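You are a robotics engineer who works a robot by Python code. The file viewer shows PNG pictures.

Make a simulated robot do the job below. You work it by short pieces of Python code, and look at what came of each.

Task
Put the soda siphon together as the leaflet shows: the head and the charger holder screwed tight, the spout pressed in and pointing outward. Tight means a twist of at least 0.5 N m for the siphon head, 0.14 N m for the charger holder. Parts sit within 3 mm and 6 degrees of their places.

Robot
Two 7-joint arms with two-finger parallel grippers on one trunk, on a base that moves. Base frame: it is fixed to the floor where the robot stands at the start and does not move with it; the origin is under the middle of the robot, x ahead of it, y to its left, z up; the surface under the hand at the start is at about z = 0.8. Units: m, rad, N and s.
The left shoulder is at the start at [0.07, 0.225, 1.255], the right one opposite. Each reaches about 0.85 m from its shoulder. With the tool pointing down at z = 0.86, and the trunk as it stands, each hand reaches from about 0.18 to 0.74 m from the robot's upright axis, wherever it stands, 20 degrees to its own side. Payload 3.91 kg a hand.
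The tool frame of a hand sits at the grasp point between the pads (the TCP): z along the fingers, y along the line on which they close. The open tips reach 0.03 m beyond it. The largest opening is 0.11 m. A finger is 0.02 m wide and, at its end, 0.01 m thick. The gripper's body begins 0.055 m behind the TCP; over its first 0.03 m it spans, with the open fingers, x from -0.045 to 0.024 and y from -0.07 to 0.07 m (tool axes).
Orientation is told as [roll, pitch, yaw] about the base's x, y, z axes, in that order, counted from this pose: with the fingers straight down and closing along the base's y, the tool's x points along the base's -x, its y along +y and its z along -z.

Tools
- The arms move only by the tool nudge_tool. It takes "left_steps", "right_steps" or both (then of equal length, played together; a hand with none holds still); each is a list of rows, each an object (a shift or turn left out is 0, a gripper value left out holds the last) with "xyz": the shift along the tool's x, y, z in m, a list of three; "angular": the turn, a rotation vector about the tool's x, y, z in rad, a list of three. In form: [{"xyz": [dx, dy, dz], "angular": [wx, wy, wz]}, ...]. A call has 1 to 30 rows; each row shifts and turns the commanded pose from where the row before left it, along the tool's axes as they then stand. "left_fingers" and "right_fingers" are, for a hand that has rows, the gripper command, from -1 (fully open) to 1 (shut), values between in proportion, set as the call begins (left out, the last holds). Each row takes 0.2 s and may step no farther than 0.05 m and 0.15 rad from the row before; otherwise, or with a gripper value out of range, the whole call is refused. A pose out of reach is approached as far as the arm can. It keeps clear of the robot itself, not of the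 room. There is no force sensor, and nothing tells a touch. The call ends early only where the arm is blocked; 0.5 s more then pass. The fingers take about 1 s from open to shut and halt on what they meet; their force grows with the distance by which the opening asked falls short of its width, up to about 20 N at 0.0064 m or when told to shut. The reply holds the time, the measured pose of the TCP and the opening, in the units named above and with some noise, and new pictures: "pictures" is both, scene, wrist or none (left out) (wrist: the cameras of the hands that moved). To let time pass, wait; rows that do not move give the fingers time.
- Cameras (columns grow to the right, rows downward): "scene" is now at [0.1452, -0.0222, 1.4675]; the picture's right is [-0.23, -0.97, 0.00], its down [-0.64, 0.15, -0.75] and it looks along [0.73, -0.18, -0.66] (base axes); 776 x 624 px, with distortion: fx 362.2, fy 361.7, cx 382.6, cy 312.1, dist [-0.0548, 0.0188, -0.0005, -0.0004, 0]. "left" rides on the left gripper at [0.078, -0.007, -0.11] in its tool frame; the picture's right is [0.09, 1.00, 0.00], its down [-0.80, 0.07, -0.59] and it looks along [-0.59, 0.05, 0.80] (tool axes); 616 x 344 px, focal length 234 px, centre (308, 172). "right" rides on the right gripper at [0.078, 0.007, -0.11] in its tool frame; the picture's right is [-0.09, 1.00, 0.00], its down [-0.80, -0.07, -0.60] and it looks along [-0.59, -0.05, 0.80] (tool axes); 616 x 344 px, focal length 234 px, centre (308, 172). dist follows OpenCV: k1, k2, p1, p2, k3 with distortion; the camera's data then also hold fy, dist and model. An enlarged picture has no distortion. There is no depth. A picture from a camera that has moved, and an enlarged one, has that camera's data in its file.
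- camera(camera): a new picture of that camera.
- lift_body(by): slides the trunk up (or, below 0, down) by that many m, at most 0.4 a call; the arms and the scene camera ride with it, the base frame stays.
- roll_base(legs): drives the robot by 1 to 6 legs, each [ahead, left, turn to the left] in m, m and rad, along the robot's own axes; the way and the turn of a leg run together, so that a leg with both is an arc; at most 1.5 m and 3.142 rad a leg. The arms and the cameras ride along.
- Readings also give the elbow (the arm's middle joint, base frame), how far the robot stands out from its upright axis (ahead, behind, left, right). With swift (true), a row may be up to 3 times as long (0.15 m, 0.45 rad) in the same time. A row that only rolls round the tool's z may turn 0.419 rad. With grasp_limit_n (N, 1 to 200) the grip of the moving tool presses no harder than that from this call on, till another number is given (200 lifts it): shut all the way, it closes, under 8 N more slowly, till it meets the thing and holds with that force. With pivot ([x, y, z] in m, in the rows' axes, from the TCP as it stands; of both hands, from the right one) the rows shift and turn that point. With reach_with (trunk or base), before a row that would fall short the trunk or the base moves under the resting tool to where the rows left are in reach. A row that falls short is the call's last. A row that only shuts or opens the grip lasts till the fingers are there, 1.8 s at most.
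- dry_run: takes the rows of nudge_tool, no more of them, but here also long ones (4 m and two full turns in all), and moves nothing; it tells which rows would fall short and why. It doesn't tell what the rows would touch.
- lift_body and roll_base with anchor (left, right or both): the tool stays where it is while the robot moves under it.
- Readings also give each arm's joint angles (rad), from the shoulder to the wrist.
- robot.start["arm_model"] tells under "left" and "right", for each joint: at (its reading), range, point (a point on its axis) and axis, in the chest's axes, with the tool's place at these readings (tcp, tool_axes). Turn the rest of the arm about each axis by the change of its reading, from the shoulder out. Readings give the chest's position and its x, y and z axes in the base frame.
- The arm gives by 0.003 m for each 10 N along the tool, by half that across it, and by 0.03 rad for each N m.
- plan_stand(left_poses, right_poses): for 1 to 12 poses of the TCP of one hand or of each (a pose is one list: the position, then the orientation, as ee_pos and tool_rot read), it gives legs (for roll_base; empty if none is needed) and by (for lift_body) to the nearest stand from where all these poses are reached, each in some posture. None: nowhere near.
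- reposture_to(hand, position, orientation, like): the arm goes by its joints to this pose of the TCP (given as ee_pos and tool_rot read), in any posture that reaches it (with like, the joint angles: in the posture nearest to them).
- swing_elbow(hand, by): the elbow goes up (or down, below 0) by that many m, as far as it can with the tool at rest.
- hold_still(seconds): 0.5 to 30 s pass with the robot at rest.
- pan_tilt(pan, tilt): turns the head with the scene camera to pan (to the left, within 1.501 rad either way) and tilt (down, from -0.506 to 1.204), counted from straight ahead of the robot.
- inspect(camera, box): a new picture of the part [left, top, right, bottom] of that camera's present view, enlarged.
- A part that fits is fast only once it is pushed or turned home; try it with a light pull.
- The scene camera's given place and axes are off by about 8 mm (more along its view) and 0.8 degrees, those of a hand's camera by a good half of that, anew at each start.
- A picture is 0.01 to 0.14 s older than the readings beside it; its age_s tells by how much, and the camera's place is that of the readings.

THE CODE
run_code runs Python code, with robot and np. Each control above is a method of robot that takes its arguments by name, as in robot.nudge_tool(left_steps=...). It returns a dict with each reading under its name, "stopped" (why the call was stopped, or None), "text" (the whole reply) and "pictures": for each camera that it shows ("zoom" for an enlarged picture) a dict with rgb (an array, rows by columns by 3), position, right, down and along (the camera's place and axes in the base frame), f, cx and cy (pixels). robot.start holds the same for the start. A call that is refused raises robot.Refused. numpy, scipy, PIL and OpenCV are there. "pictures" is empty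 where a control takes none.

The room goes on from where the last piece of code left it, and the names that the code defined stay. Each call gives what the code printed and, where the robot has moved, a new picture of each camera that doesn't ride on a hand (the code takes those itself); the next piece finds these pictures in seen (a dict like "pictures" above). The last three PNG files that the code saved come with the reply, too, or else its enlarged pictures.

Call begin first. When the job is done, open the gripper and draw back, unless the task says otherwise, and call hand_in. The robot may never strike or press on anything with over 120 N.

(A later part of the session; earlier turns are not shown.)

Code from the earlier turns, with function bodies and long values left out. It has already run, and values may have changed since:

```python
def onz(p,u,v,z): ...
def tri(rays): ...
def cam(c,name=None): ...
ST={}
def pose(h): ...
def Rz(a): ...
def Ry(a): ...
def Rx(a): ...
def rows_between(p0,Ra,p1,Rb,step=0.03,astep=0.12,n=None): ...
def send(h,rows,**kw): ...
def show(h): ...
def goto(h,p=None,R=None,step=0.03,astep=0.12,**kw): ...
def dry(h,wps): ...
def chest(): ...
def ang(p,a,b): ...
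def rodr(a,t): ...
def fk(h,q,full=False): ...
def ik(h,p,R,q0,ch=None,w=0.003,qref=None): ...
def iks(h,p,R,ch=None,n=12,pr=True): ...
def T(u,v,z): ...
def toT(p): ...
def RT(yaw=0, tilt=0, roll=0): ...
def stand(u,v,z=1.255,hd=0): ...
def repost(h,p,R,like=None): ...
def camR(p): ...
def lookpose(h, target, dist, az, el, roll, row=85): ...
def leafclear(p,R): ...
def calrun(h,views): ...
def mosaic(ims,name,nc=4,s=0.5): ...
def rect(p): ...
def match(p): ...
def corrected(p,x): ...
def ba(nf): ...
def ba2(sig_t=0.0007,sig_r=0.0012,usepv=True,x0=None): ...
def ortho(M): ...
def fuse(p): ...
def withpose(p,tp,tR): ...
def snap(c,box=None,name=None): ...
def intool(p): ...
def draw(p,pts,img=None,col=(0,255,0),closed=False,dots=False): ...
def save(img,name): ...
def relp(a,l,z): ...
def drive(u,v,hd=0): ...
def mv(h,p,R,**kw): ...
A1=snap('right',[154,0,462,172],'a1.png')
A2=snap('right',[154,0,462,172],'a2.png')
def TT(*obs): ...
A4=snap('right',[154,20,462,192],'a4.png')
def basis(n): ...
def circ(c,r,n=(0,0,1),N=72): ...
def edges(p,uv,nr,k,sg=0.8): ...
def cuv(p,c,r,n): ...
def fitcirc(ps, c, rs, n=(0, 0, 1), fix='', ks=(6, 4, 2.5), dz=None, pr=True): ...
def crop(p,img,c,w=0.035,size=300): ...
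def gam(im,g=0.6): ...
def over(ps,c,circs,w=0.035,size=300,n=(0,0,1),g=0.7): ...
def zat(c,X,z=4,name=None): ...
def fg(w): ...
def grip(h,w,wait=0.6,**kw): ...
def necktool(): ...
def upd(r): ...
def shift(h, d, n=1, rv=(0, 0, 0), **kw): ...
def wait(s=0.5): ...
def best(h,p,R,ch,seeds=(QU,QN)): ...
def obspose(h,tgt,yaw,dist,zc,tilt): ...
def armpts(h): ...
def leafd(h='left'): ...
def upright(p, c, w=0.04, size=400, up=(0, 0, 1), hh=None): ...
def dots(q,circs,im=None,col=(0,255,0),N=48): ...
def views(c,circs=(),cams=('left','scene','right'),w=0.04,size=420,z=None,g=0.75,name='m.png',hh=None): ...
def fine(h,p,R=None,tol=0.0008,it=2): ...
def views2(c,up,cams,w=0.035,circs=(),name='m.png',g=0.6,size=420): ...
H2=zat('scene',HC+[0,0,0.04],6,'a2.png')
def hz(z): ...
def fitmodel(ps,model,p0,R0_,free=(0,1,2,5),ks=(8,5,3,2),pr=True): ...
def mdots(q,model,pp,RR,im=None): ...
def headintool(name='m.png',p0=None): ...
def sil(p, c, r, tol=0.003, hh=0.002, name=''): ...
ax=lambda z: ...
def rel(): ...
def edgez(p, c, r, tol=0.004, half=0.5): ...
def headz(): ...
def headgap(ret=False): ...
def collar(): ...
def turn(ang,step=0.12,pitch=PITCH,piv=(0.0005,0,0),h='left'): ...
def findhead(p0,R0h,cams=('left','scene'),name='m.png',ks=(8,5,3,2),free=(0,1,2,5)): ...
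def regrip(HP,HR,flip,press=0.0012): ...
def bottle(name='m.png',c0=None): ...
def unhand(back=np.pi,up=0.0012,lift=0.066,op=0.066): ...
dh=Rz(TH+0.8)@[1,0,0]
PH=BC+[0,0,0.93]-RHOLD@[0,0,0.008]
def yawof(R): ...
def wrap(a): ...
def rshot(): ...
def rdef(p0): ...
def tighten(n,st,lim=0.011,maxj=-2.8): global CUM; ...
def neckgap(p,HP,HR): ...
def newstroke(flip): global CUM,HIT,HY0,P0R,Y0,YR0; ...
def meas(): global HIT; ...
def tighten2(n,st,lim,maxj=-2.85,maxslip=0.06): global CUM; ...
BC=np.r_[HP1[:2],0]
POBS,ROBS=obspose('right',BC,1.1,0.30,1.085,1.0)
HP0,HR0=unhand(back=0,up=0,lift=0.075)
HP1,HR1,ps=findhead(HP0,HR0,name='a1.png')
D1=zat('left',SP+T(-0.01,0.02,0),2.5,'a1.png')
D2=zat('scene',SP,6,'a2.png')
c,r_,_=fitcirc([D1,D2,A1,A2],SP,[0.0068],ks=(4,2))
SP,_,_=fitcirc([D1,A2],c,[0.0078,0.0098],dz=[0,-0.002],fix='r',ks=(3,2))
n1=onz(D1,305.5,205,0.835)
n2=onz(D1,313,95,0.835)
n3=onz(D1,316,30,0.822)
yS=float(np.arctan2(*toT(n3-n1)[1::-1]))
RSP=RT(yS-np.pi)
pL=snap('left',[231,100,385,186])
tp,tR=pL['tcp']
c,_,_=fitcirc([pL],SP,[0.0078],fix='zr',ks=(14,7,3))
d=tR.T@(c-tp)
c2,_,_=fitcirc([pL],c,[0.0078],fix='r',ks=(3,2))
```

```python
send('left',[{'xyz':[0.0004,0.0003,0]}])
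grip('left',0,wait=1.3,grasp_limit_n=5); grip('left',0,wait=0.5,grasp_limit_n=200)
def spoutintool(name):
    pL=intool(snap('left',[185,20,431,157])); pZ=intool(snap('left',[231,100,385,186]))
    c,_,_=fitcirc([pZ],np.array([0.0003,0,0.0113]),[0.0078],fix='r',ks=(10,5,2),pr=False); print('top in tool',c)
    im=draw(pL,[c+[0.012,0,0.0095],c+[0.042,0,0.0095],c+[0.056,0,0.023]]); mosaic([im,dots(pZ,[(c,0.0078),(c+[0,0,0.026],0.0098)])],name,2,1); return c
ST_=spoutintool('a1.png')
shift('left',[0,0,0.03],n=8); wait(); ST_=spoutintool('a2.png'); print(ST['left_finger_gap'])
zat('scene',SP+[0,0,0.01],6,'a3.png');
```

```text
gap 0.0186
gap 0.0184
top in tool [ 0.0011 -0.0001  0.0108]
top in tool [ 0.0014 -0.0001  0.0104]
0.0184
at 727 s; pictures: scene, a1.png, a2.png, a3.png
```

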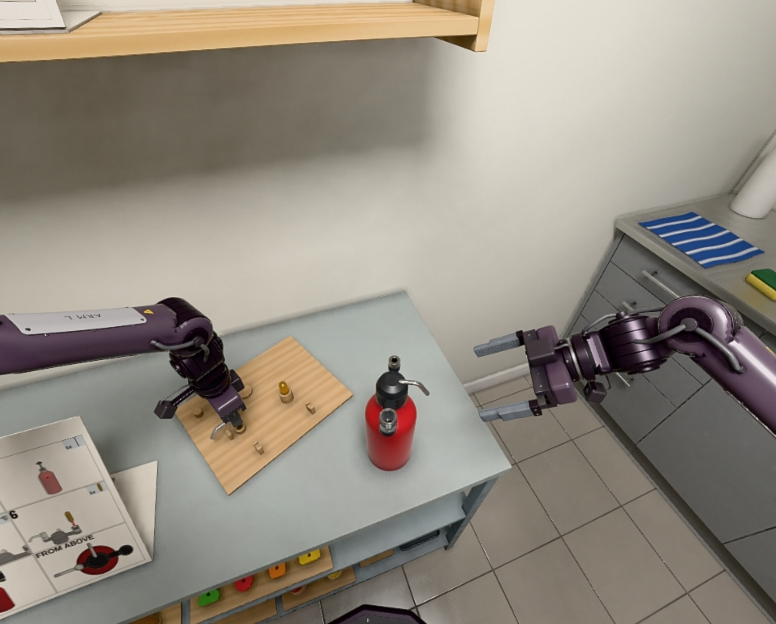

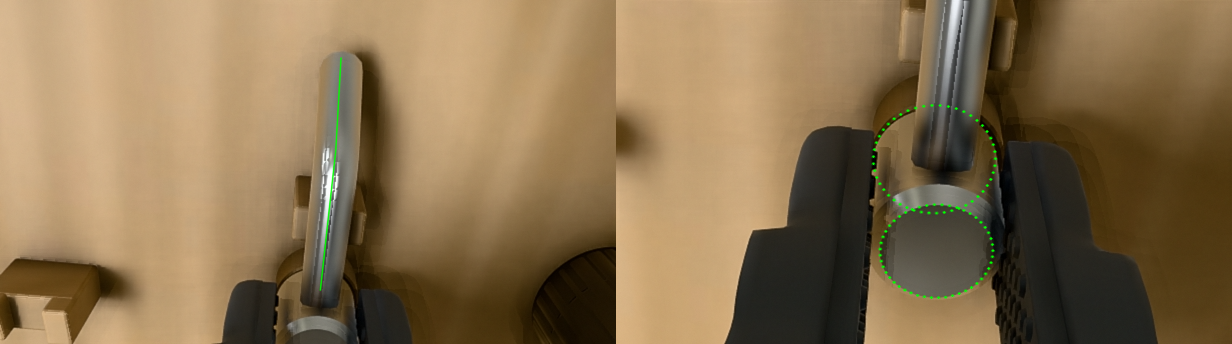

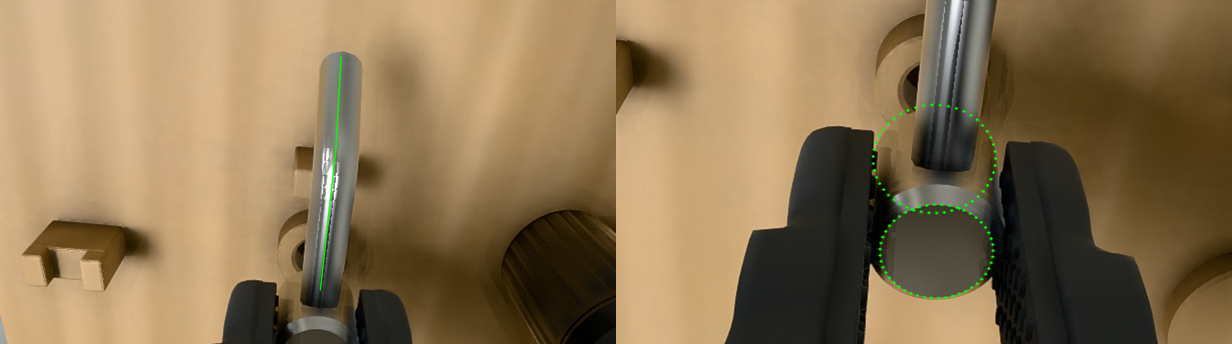

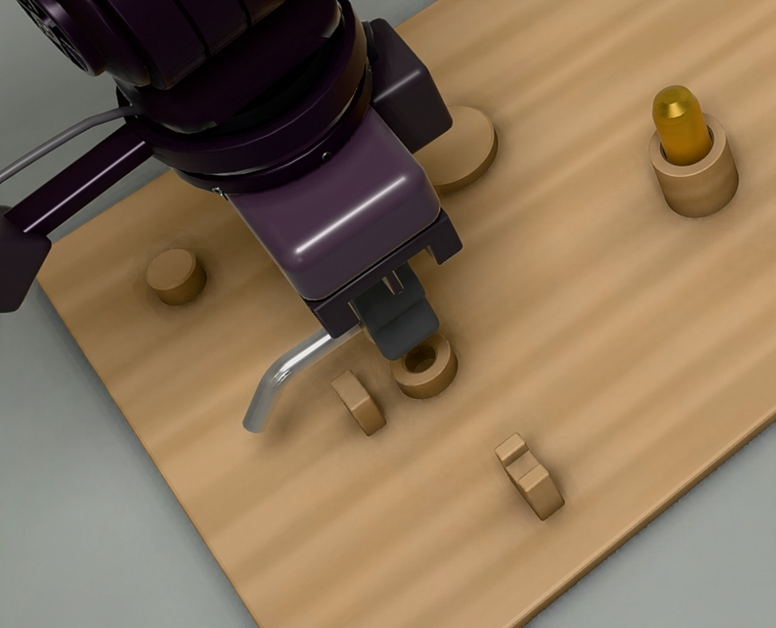

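```python
yC=float(np.arctan2(*toT(HR1[:,0])[1::-1])); RSI=RT(yC-2*np.pi)
SKW=HP1+HR1@[-0.0447,0,0.047]
mv('left',T(0.60,-0.04,1.0),RSP); mv('left',T(0.56,-0.17,1.14),RT(-2.4)); mv('left',np.r_[SKW[:2],1.15],RSI,step=0.02); show('left')
SA=np.array([0.001,0,0.0107+0.026])
fine('left',SKW+[0,0,0.022]-RSI@SA,RSI)
tp,tR=snap('left')['tcp']
ps=views(SKW+[0,0,0.012],[(SKW,0.0099),(tp+tR@SA,0.0098)],w=0.03,size=480,g=0.7)
```

```text
left pos [ 0.3925 -0.4533  1.1506] rot [0.003 0.003 2.404] gap 0.0184 q [2.084, 0.136, -2.119, 1.456, -1.154, 0.552, -0.279] elbow [0.3981, -0.163, 1.4912]
left off [-0.2 -0.3 -0.3] [ 0.001 -0.     0.   ]
at 736 s; pictures: scene, m.png
```

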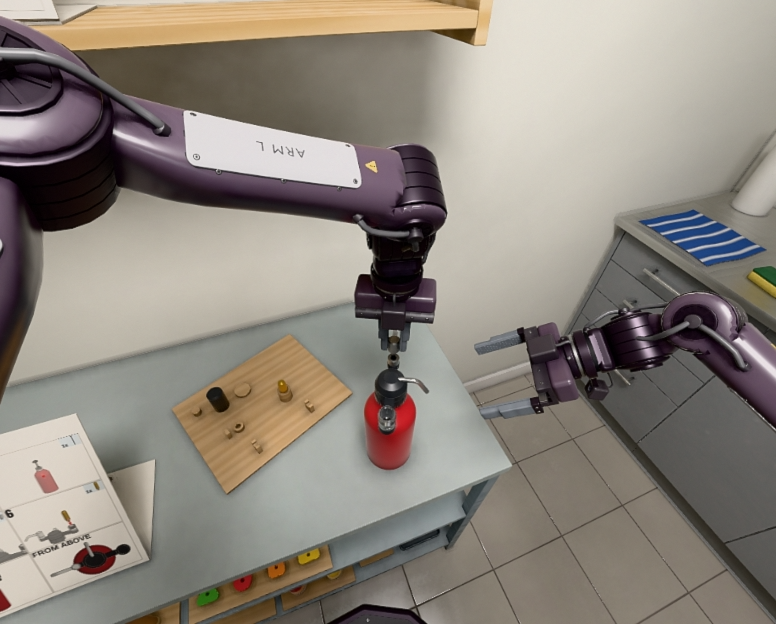

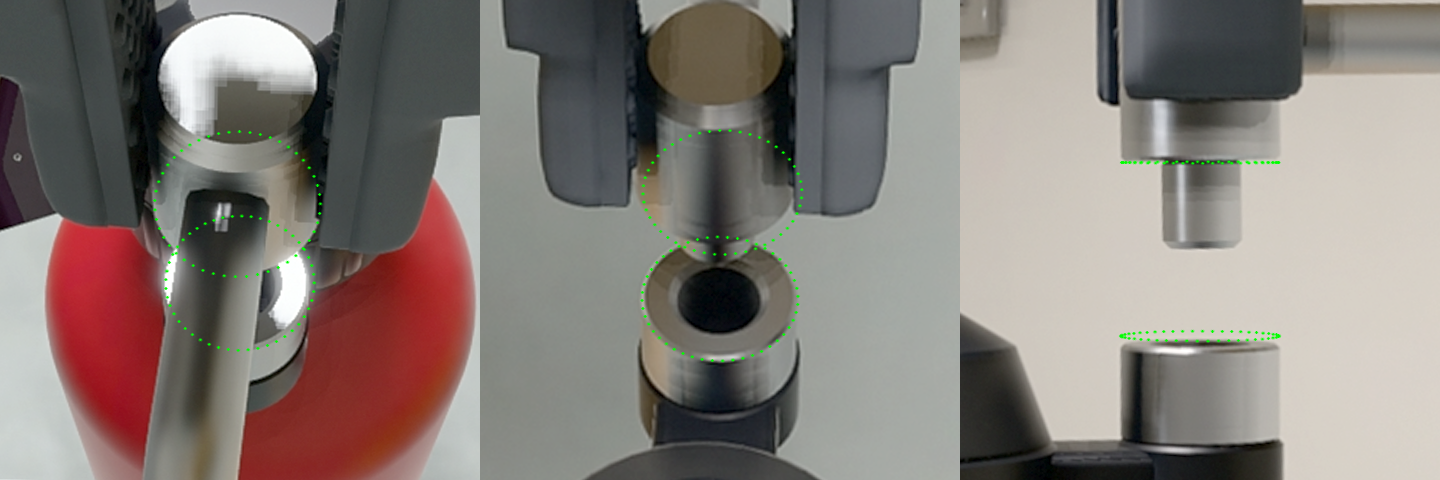

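```python
shift('left',[0,0,-0.0105],n=5); wait()
ps=views(SKW+[0,0,0.006],[],cams=('scene','right'),w=0.025,size=500,g=0.7)
```

```text
at 738 s; pictures: scene, m.png
```

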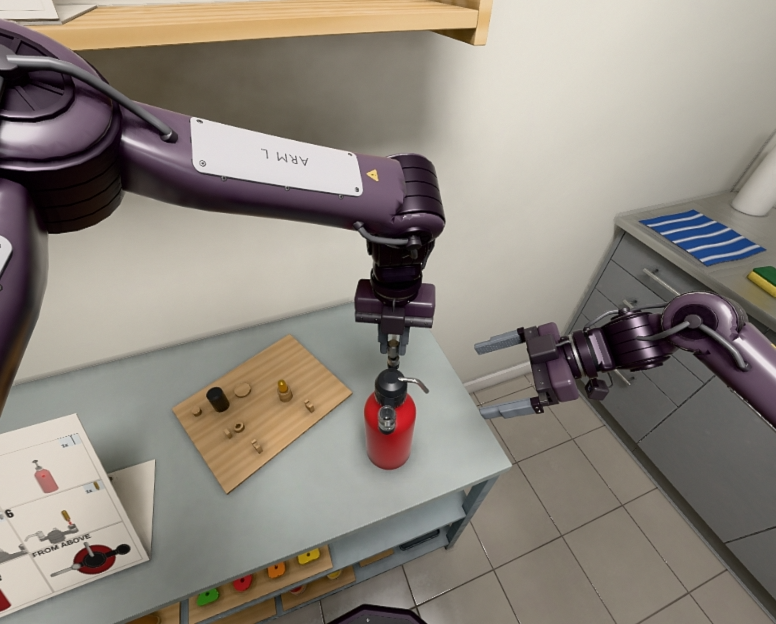

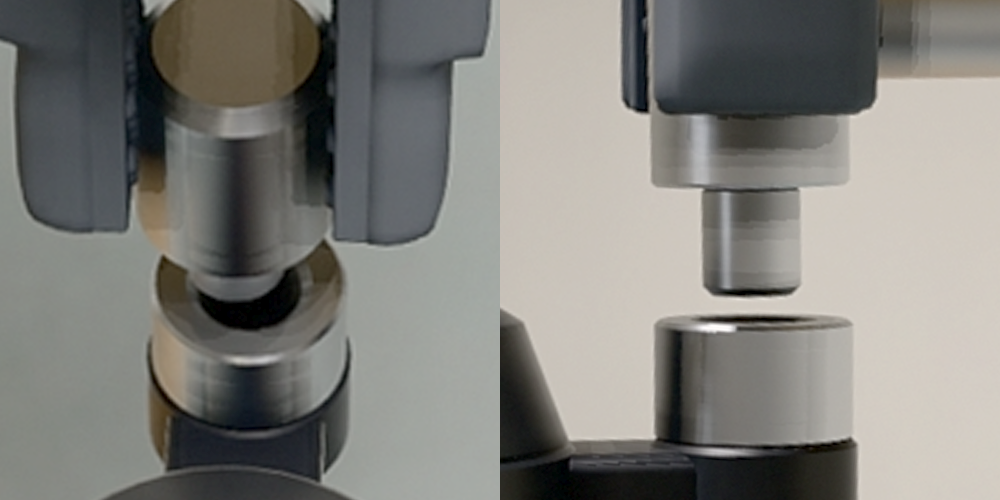

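```python
rS=T(-0.40,-0.916,0); rR=T(0.9,-0.436,0)
shift('left',0.0012*rS+0.0002*rR+[0,0,-0.001],n=2); wait()
ps=views(SKW+[0,0,0.006],[],cams=('scene','right'),w=0.025,size=500,g=0.7)
```

```text
at 739 s; pictures: scene, m.png
```

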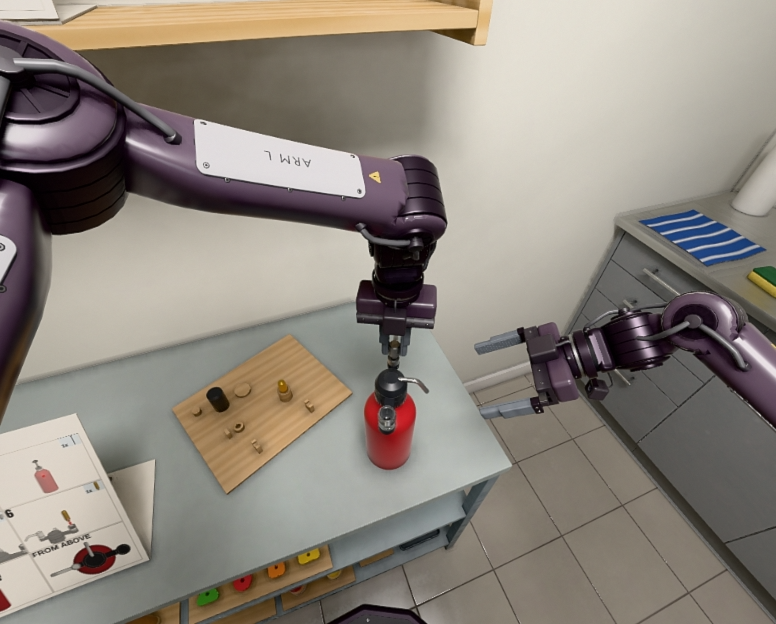

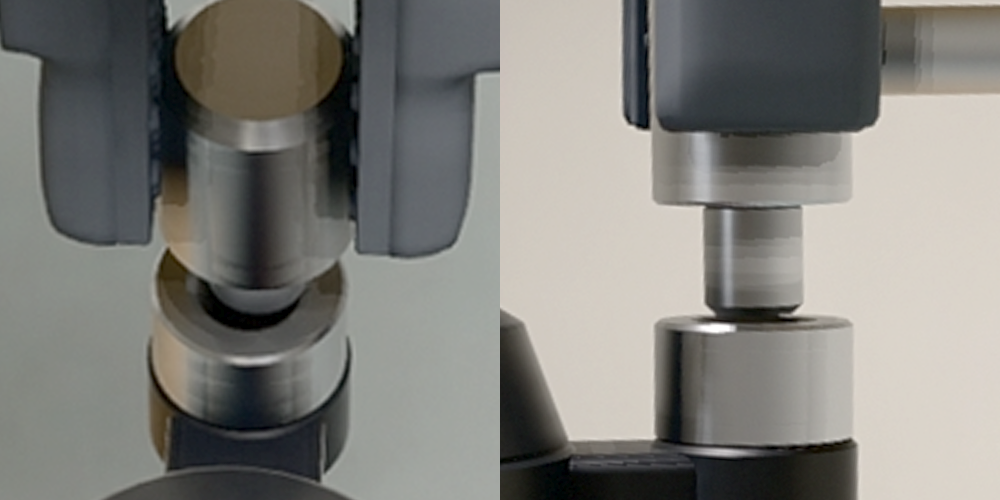

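```python
def pair(c,w=0.025,size=400,cams=('scene','right')):
    out=[]
    for cn in cams:
        p=zat(cn,c,6); out.append(gam(upright(p,c,w,size)['rgb'],0.7))
    return np.vstack(out)
L_=[]
for i in range(3):
    shift('left',(-0.0003*rS if i==0 else 0*rS)+[0,0,-0.002],n=2); wait(); L_.append(pair(SKW+[0,0,0.004])); print(ST['left_ee_pos'])
mosaic(L_,'m.png',3,1)
```

```text
[0.3927, -0.4547, 1.1051]
[0.3922, -0.4535, 1.1039]
[0.3931, -0.4538, 1.1015]
at 743 s; pictures: scene, m.png
```

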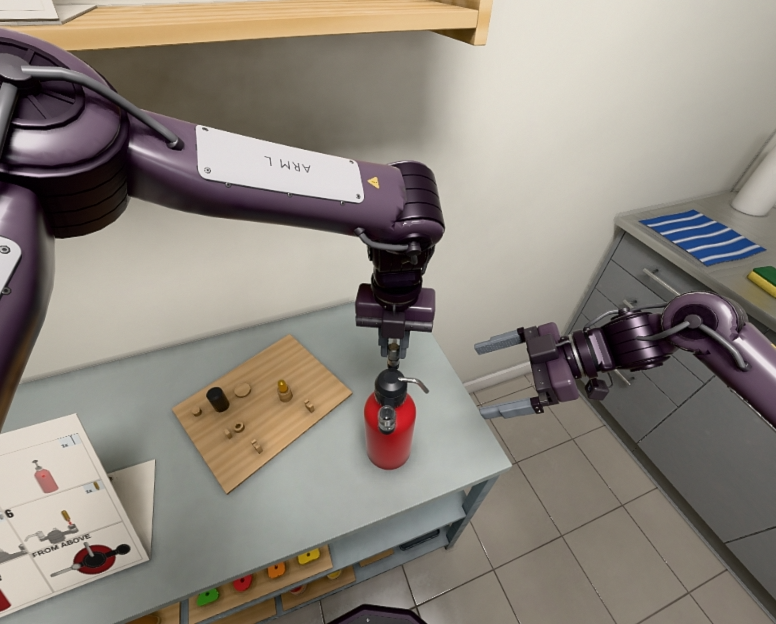

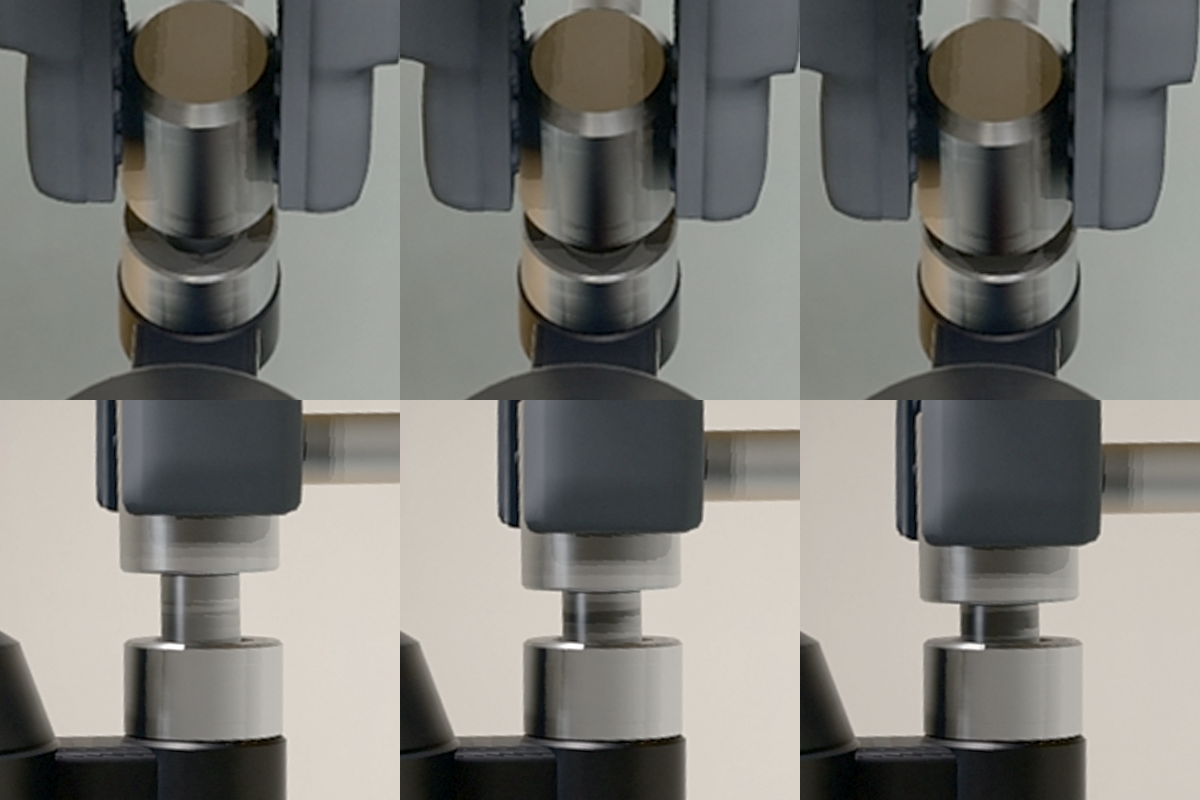

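```python
L_=[]
for i in range(4):
    shift('left',(0.0003*rR if i==0 else 0*rS)+[0,0,-0.0015],n=2); wait(); L_.append(pair(SKW+[0,0,0.004])); print(ST['left_ee_pos'],ST['left_finger_gap'])
mosaic(L_,'m.png',4,1)
```

```text
[0.3925, -0.4547, 1.1006] 0.0184
[0.3932, -0.453, 1.0989] 0.0184
[0.3931, -0.4548, 1.0979] 0.0184
[0.3929, -0.4553, 1.0974] 0.0184
at 747 s; pictures: scene, m.png
```

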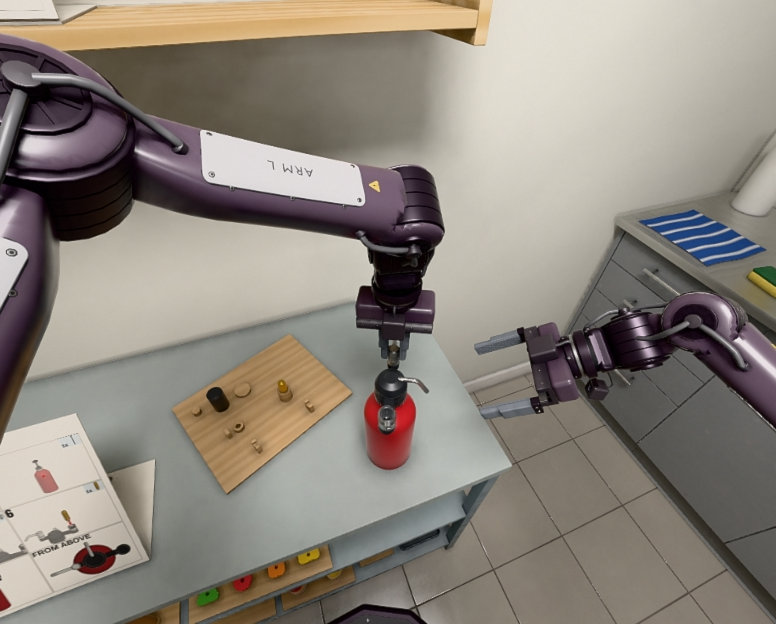

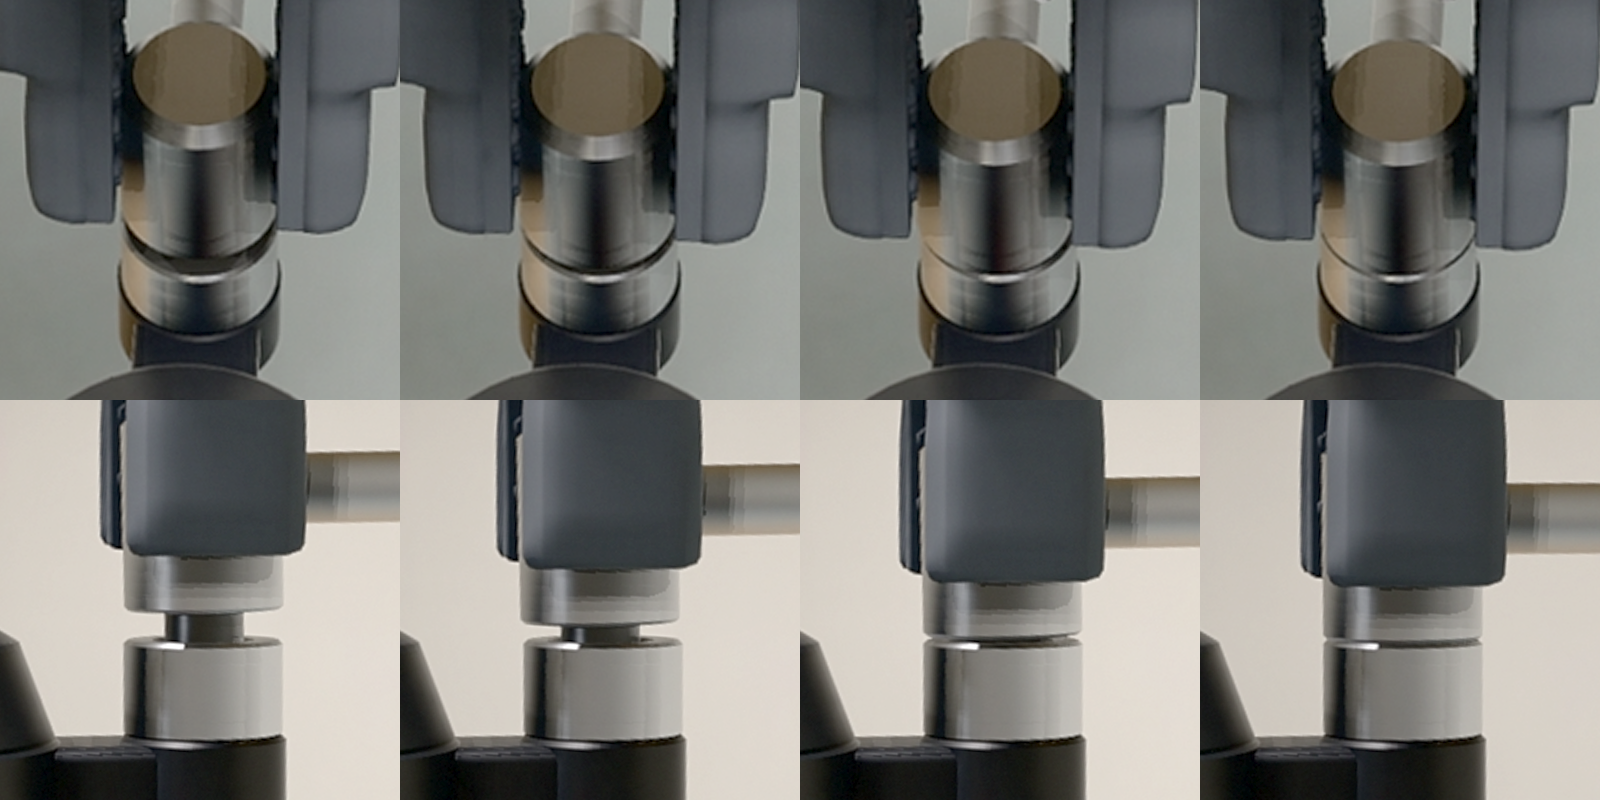

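```python
L_=[]
shift('left',[0,0,-0.0018],n=2); wait(); L_.append(pair(SKW+[0,0,0.004])); print(ST['left_ee_pos'])
shift('left',[0,0,-0.0018],n=2); wait(1); L_.append(pair(SKW+[0,0,0.004])); print(ST['left_ee_pos'])
shift('left',[0,0,0.004],n=3); wait(); L_.append(pair(SKW+[0,0,0.004])); print(ST['left_ee_pos'])
# light pull: weak grip that slides up along the body
grip('left',0,wait=0.8,grasp_limit_n=3)
shift('left',[0,0,0.004],n=5); wait(); L_.append(pair(SKW+[0,0,0.004])); print(ST['left_ee_pos'])
mosaic(L_,'m.png',4,1)
```

```text
[0.3928, -0.4552, 1.0974]
[0.3923, -0.4544, 1.0965]
[0.3924, -0.4542, 1.0966]
gap 0.0188
[0.3923, -0.4548, 1.0984]
at 756 s; pictures: scene, m.png
```

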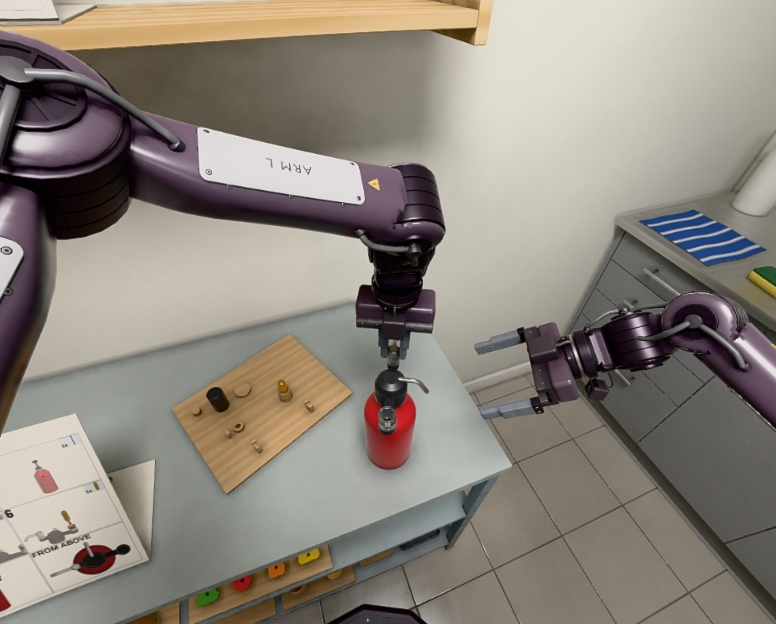

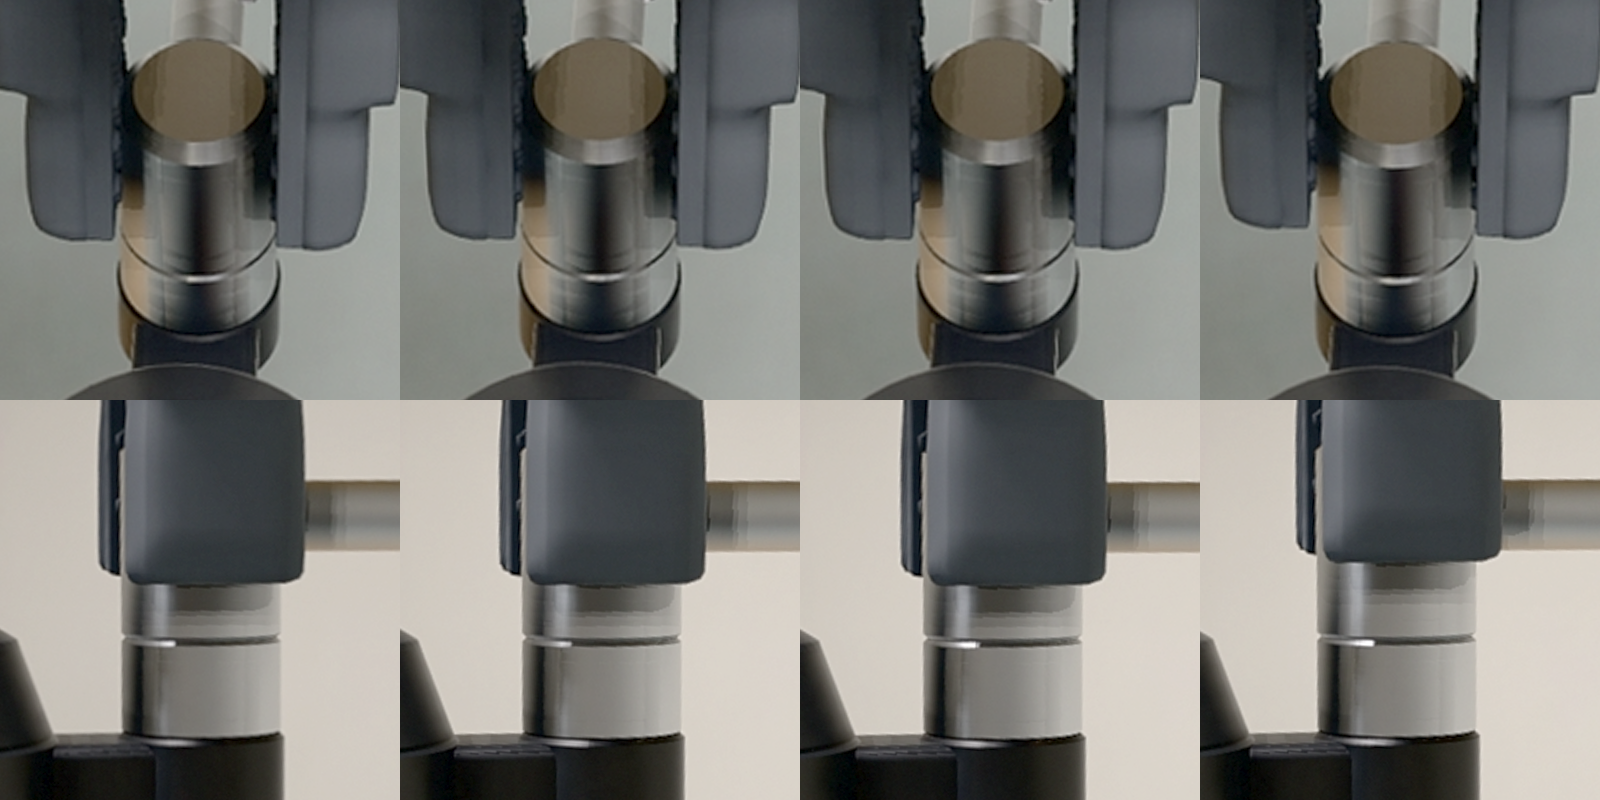

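```python
grip('left',0.04,grasp_limit_n=200); shift('left',[0,0,0.045],n=4)
HP1,HR1,ps=findhead(HP1,HR1,name=None,cams=('left','scene'),free=(0,1,5))
p=zat('left',SKW+[0,0,0.01],1.6); top=HP1+HR1@[-0.0447,0,0.073]
im=draw(p,[HP1+HR1@x for x in ([0.07,0,0.063],[0,0,0.054],[-0.0447,0,0.073],[-0.057,0,0.0635],[-0.087,0,0.0635],[-0.1007,0,0.05])]); save(im,'a1.png')
CH=T(0.6596,-0.1236,0.8689)
mv('left',T(0.56,-0.2,1.15),RT(-2.6)); mv('left',T(0.63,-0.13,1.04),RT(-1.9)); mv('left',CH+[0,0,0.07],RT(-1.9)); show('left')
E1_=zat('left',CH,3,'a2.png'); E2_=zat('scene',CH,6,'a3.png')
```

```text
gap 0.0402
  med 0.56 524
head [ 0.4649 -0.3068  1.0132] charger arm dir 2.689
left pos [ 0.5997 -0.3036  0.9394] rot [-0.002  0.    -2.185] gap 0.0402 q [1.585, 0.534, -2.189, 1.126, -1.011, 0.26, 0.78] elbow [0.4798, -0.0767, 1.3475]
at 765 s; pictures: scene, a1.png, a2.png, a3.png
```

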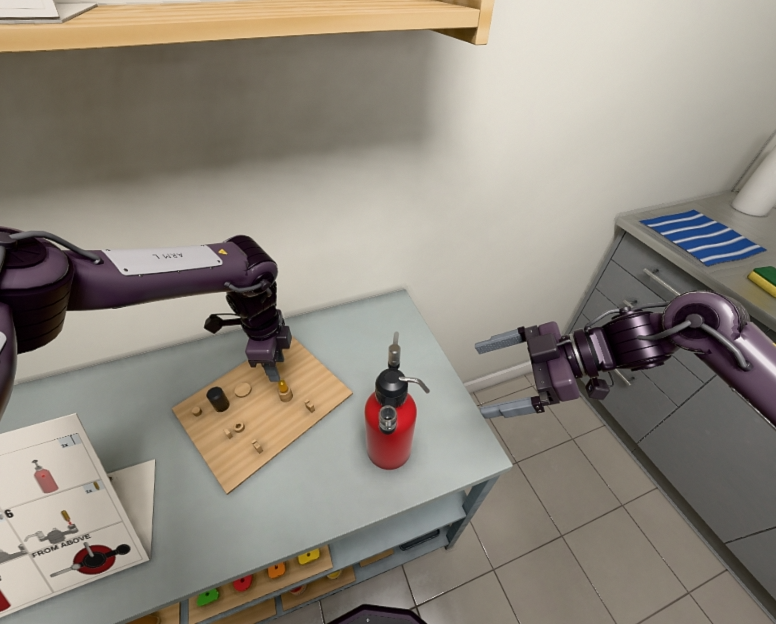

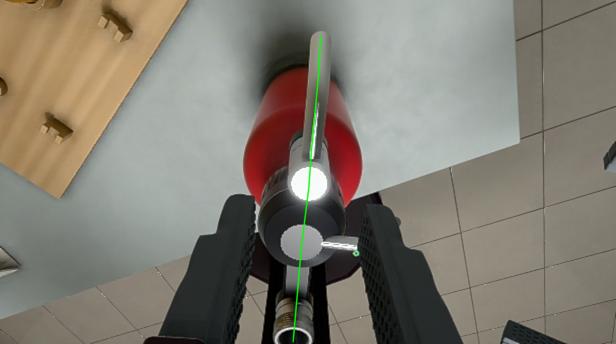

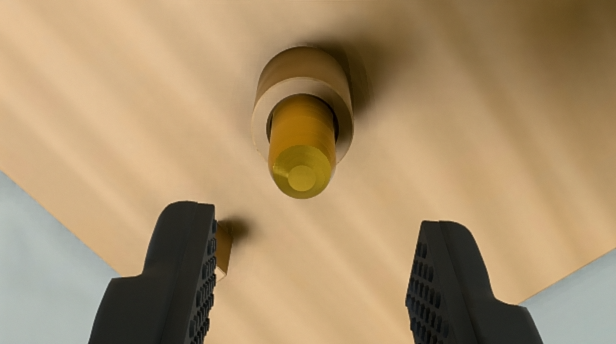

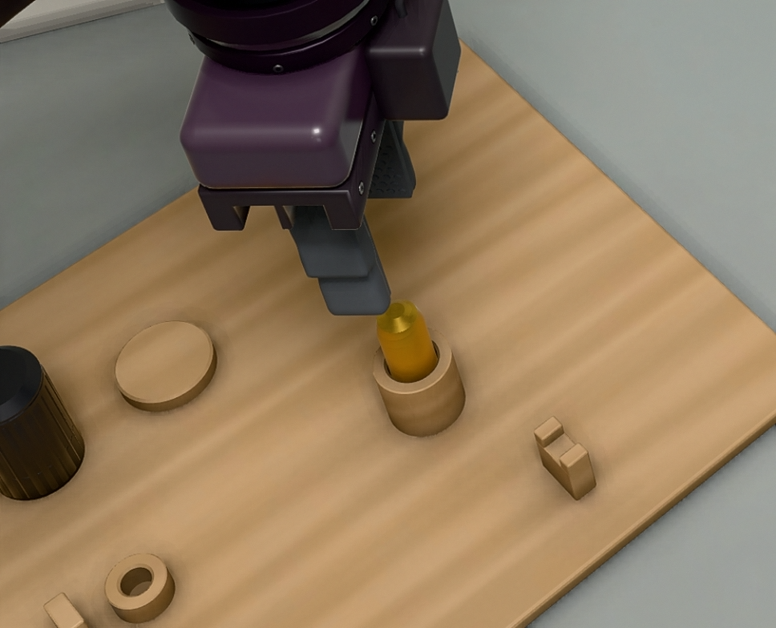

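```python
X,e=TT((E1_,302,178),(E2_,397,310),(A4,237,33)); print(X,e)
CH,r_,_=fitcirc([E1_,E2_,H2],T(*X),[0.0037],ks=(3,2))
cup,rc,_=fitcirc([E1_,E2_,H2],np.r_[CH[:2],0.837],[0.0155],ks=(8,4,2))
for p in[E1_,E2_,A2]:
    sil(p,np.r_[CH[:2],0.857],0.009,tol=0.002); sil(p,np.r_[CH[:2],0.845],0.009,tol=0.0015)
RC=RT(-1.9)
fine('left',CH+[0,0,0.04],RC,it=1); fine('left',CH+[0,0,0.006],RC)
pL=snap('left',[231,100,385,186]); tp,tR=pL['tcp']; c,_,_=fitcirc([pL],CH,[0.0037],fix='zr',ks=(14,7,3)); d=tR.T@(c-tp); print('in tool',d)
save(dots(pL,[(c,0.0037),(c-[0,0,0.006],0.009),(c-[0,0,0.03],0.009)]),'a1.png')
```

```text
[ 0.6583 -0.1232  0.8727] [0.4 1.4 1.1]
  fit c [ 0.658  -0.1226  0.8731] r [0.0034] n [0. 0. 1.] med 0.31 147
  fit c [ 0.6581 -0.1237  0.8403] r [0.0148] n [0. 0. 1.] med 0.38 146
   left: off 0.10 r 8.70 g 20,42 right-dir [-0.9666  0.2562]
   left: off 0.55 r 9.65 g 68,83 right-dir [-0.9666  0.2562]
   scene: off 1.15 r 8.45 g 15,20 right-dir [ 0.1097 -0.994 ]
   scene: off 1.10 r 8.95 g 37,37 right-dir [ 0.1097 -0.994 ]
   right: off 1.42 r 9.07 g 43,24 right-dir [ 0.1906 -0.9817]
   right: off 1.05 r 8.75 g 8,13 right-dir [ 0.1906 -0.9817]
left off [-0.6 -0.2  0.6] [ 0.001  0.002 -0.001]
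left off [-0.6  1.2  0. ] [-0.001 -0.004  0.007]
  fit c [ 0.6581 -0.1234  0.8731] r [0.0037] n [0. 0. 1.] med 0.68 43
in tool [-0.0017  0.0013  0.006 ]
at 768 s; pictures: scene, a1.png
```

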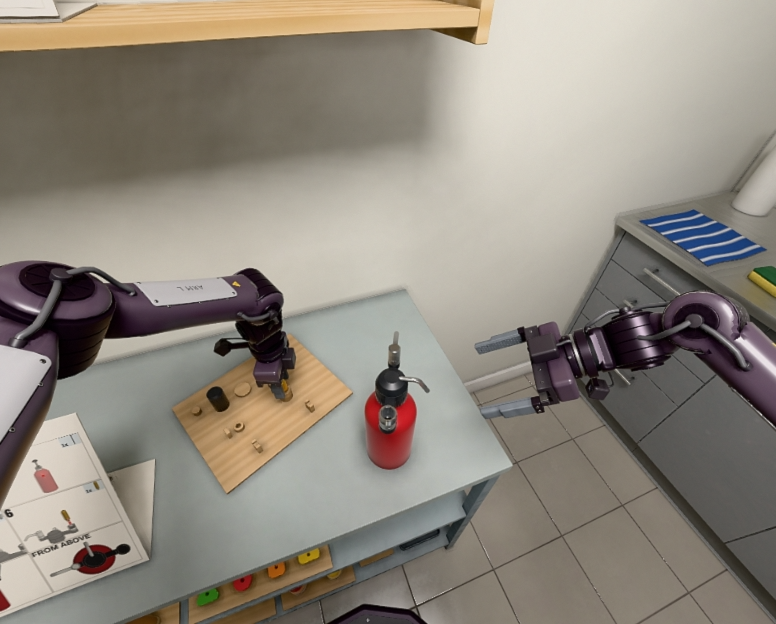

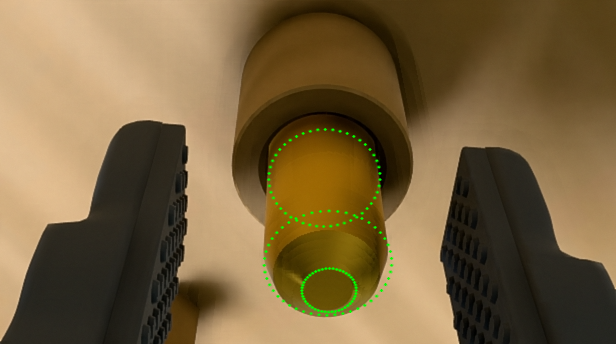

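```python
send('left',[{'xyz':[-0.0014,0.0008,0]}]); wait()
grip('left',0,wait=1.3,grasp_limit_n=5); grip('left',0,wait=0.5,grasp_limit_n=14)
shift('left',[0,0,0.045],n=10); wait(); print(ST['left_finger_gap']); zat('scene',CH,6,'a1.png')
CKW=HP1+HR1@[0.0698,0,0.0628]; print(toT(CKW))
RCI=RT(-2.0)
mv('left',T(0.63,-0.13,1.03),RC); mv('left',T(0.53,-0.17,1.18),RCI); mv('left',np.r_[CKW[:2],1.18],RCI,step=0.02)
CA=np.array([0,0,0.006+0.065])
fine('left',CKW+[0,0,0.012]-RCI@CA,RCI); show('left')
tp,tR=snap('left')['tcp']
ps=views(CKW+[0,0,0.018],[(CKW,0.0094),(tp+tR@CA,0.004),(tp+tR@[0,0,0.04],0.009)],w=0.04,size=480,g=0.7)
```

```text
gap 0.0172
gap 0.0164
0.0164
[ 0.4021 -0.2763  1.076 ]
!! left err 0.0043 []
!! left err 0.0047 []
left off [-1.5  0.6  0.5] [ 0.002  0.002 -0.002]
left pos [ 0.3074 -0.3771  1.1606] rot [-0.003  0.    -2.285] gap 0.0164 q [2.164, 0.295, -1.962, 1.922, -1.182, 0.459, 1.625] elbow [0.4181, -0.1123, 1.5043]
at 786 s; pictures: scene, a1.png, m.png
```

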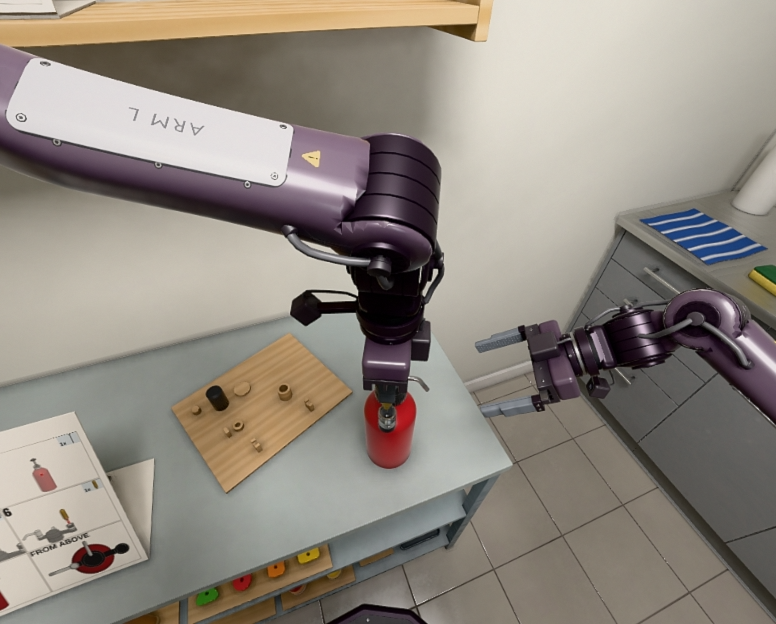

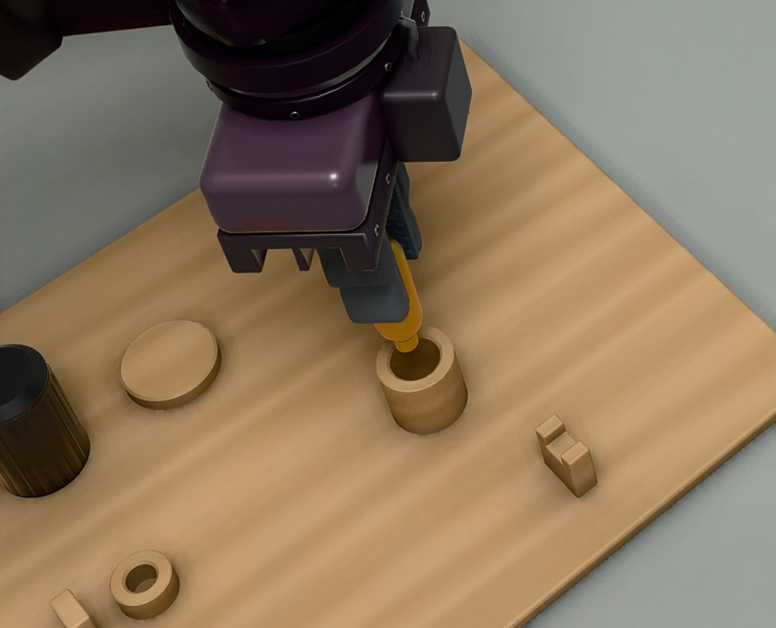

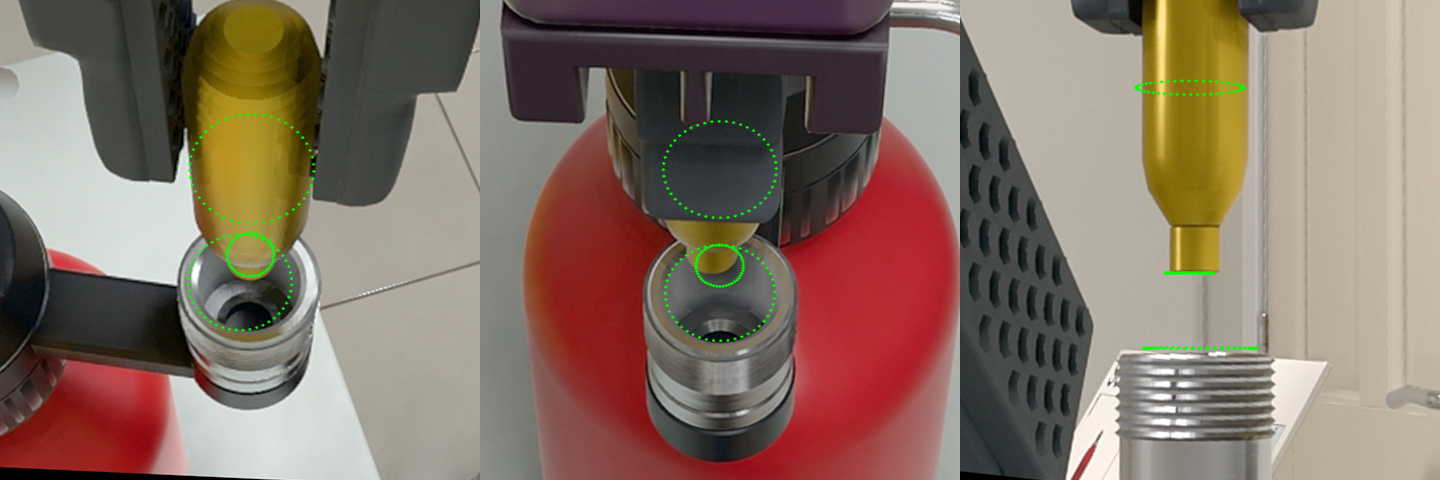

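```python
shift('left',0.001*rS+[0,0,-0.019],n=8); wait()
ps=views(CKW+[0,0,0.006],[],w=0.025,size=480,g=0.7)
```

```text
at 788 s; pictures: scene, m.png
```

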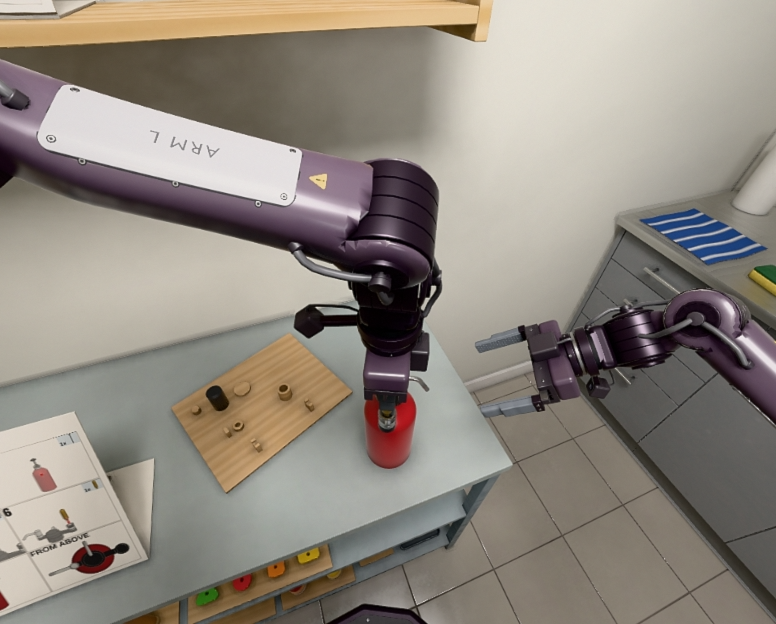

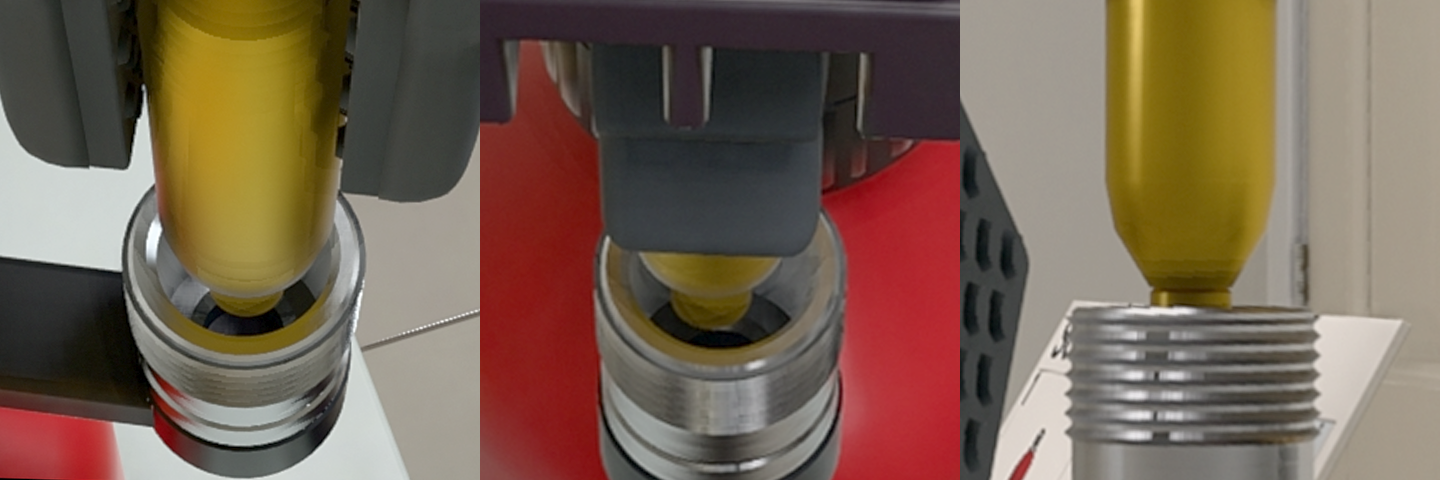

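```python
shift('left',0.0007*rS+0.0002*rR,n=1); grip('left',0,wait=0.6,grasp_limit_n=3)
L_=[]
def chtop():
    pL=intool(snap('left',[231,100,385,186])); return pL['rgb']
for i,dz in enumerate([0.008,0.005,0.004,0.003]):
    shift('left',[0,0,-dz],n=int(dz/0.0015)); wait(); p=zat('right',CKW+[0,0,0.02],5); L_.append(gam(upright(p,CKW+[0,0,0.018],0.035,380)['rgb'],0.7)); print(ST['left_ee_pos'],ST['left_finger_gap'])
mosaic(L_,'m.png',4,1); save(chtop(),'a1.png')
```

```text
gap 0.0172
[0.3072, -0.3797, 1.1333] 0.0172
[0.3084, -0.3777, 1.1279] 0.0172
[0.3073, -0.3785, 1.1235] 0.0172
[0.307, -0.3792, 1.1203] 0.0172
at 795 s; pictures: scene, m.png, a1.png
```

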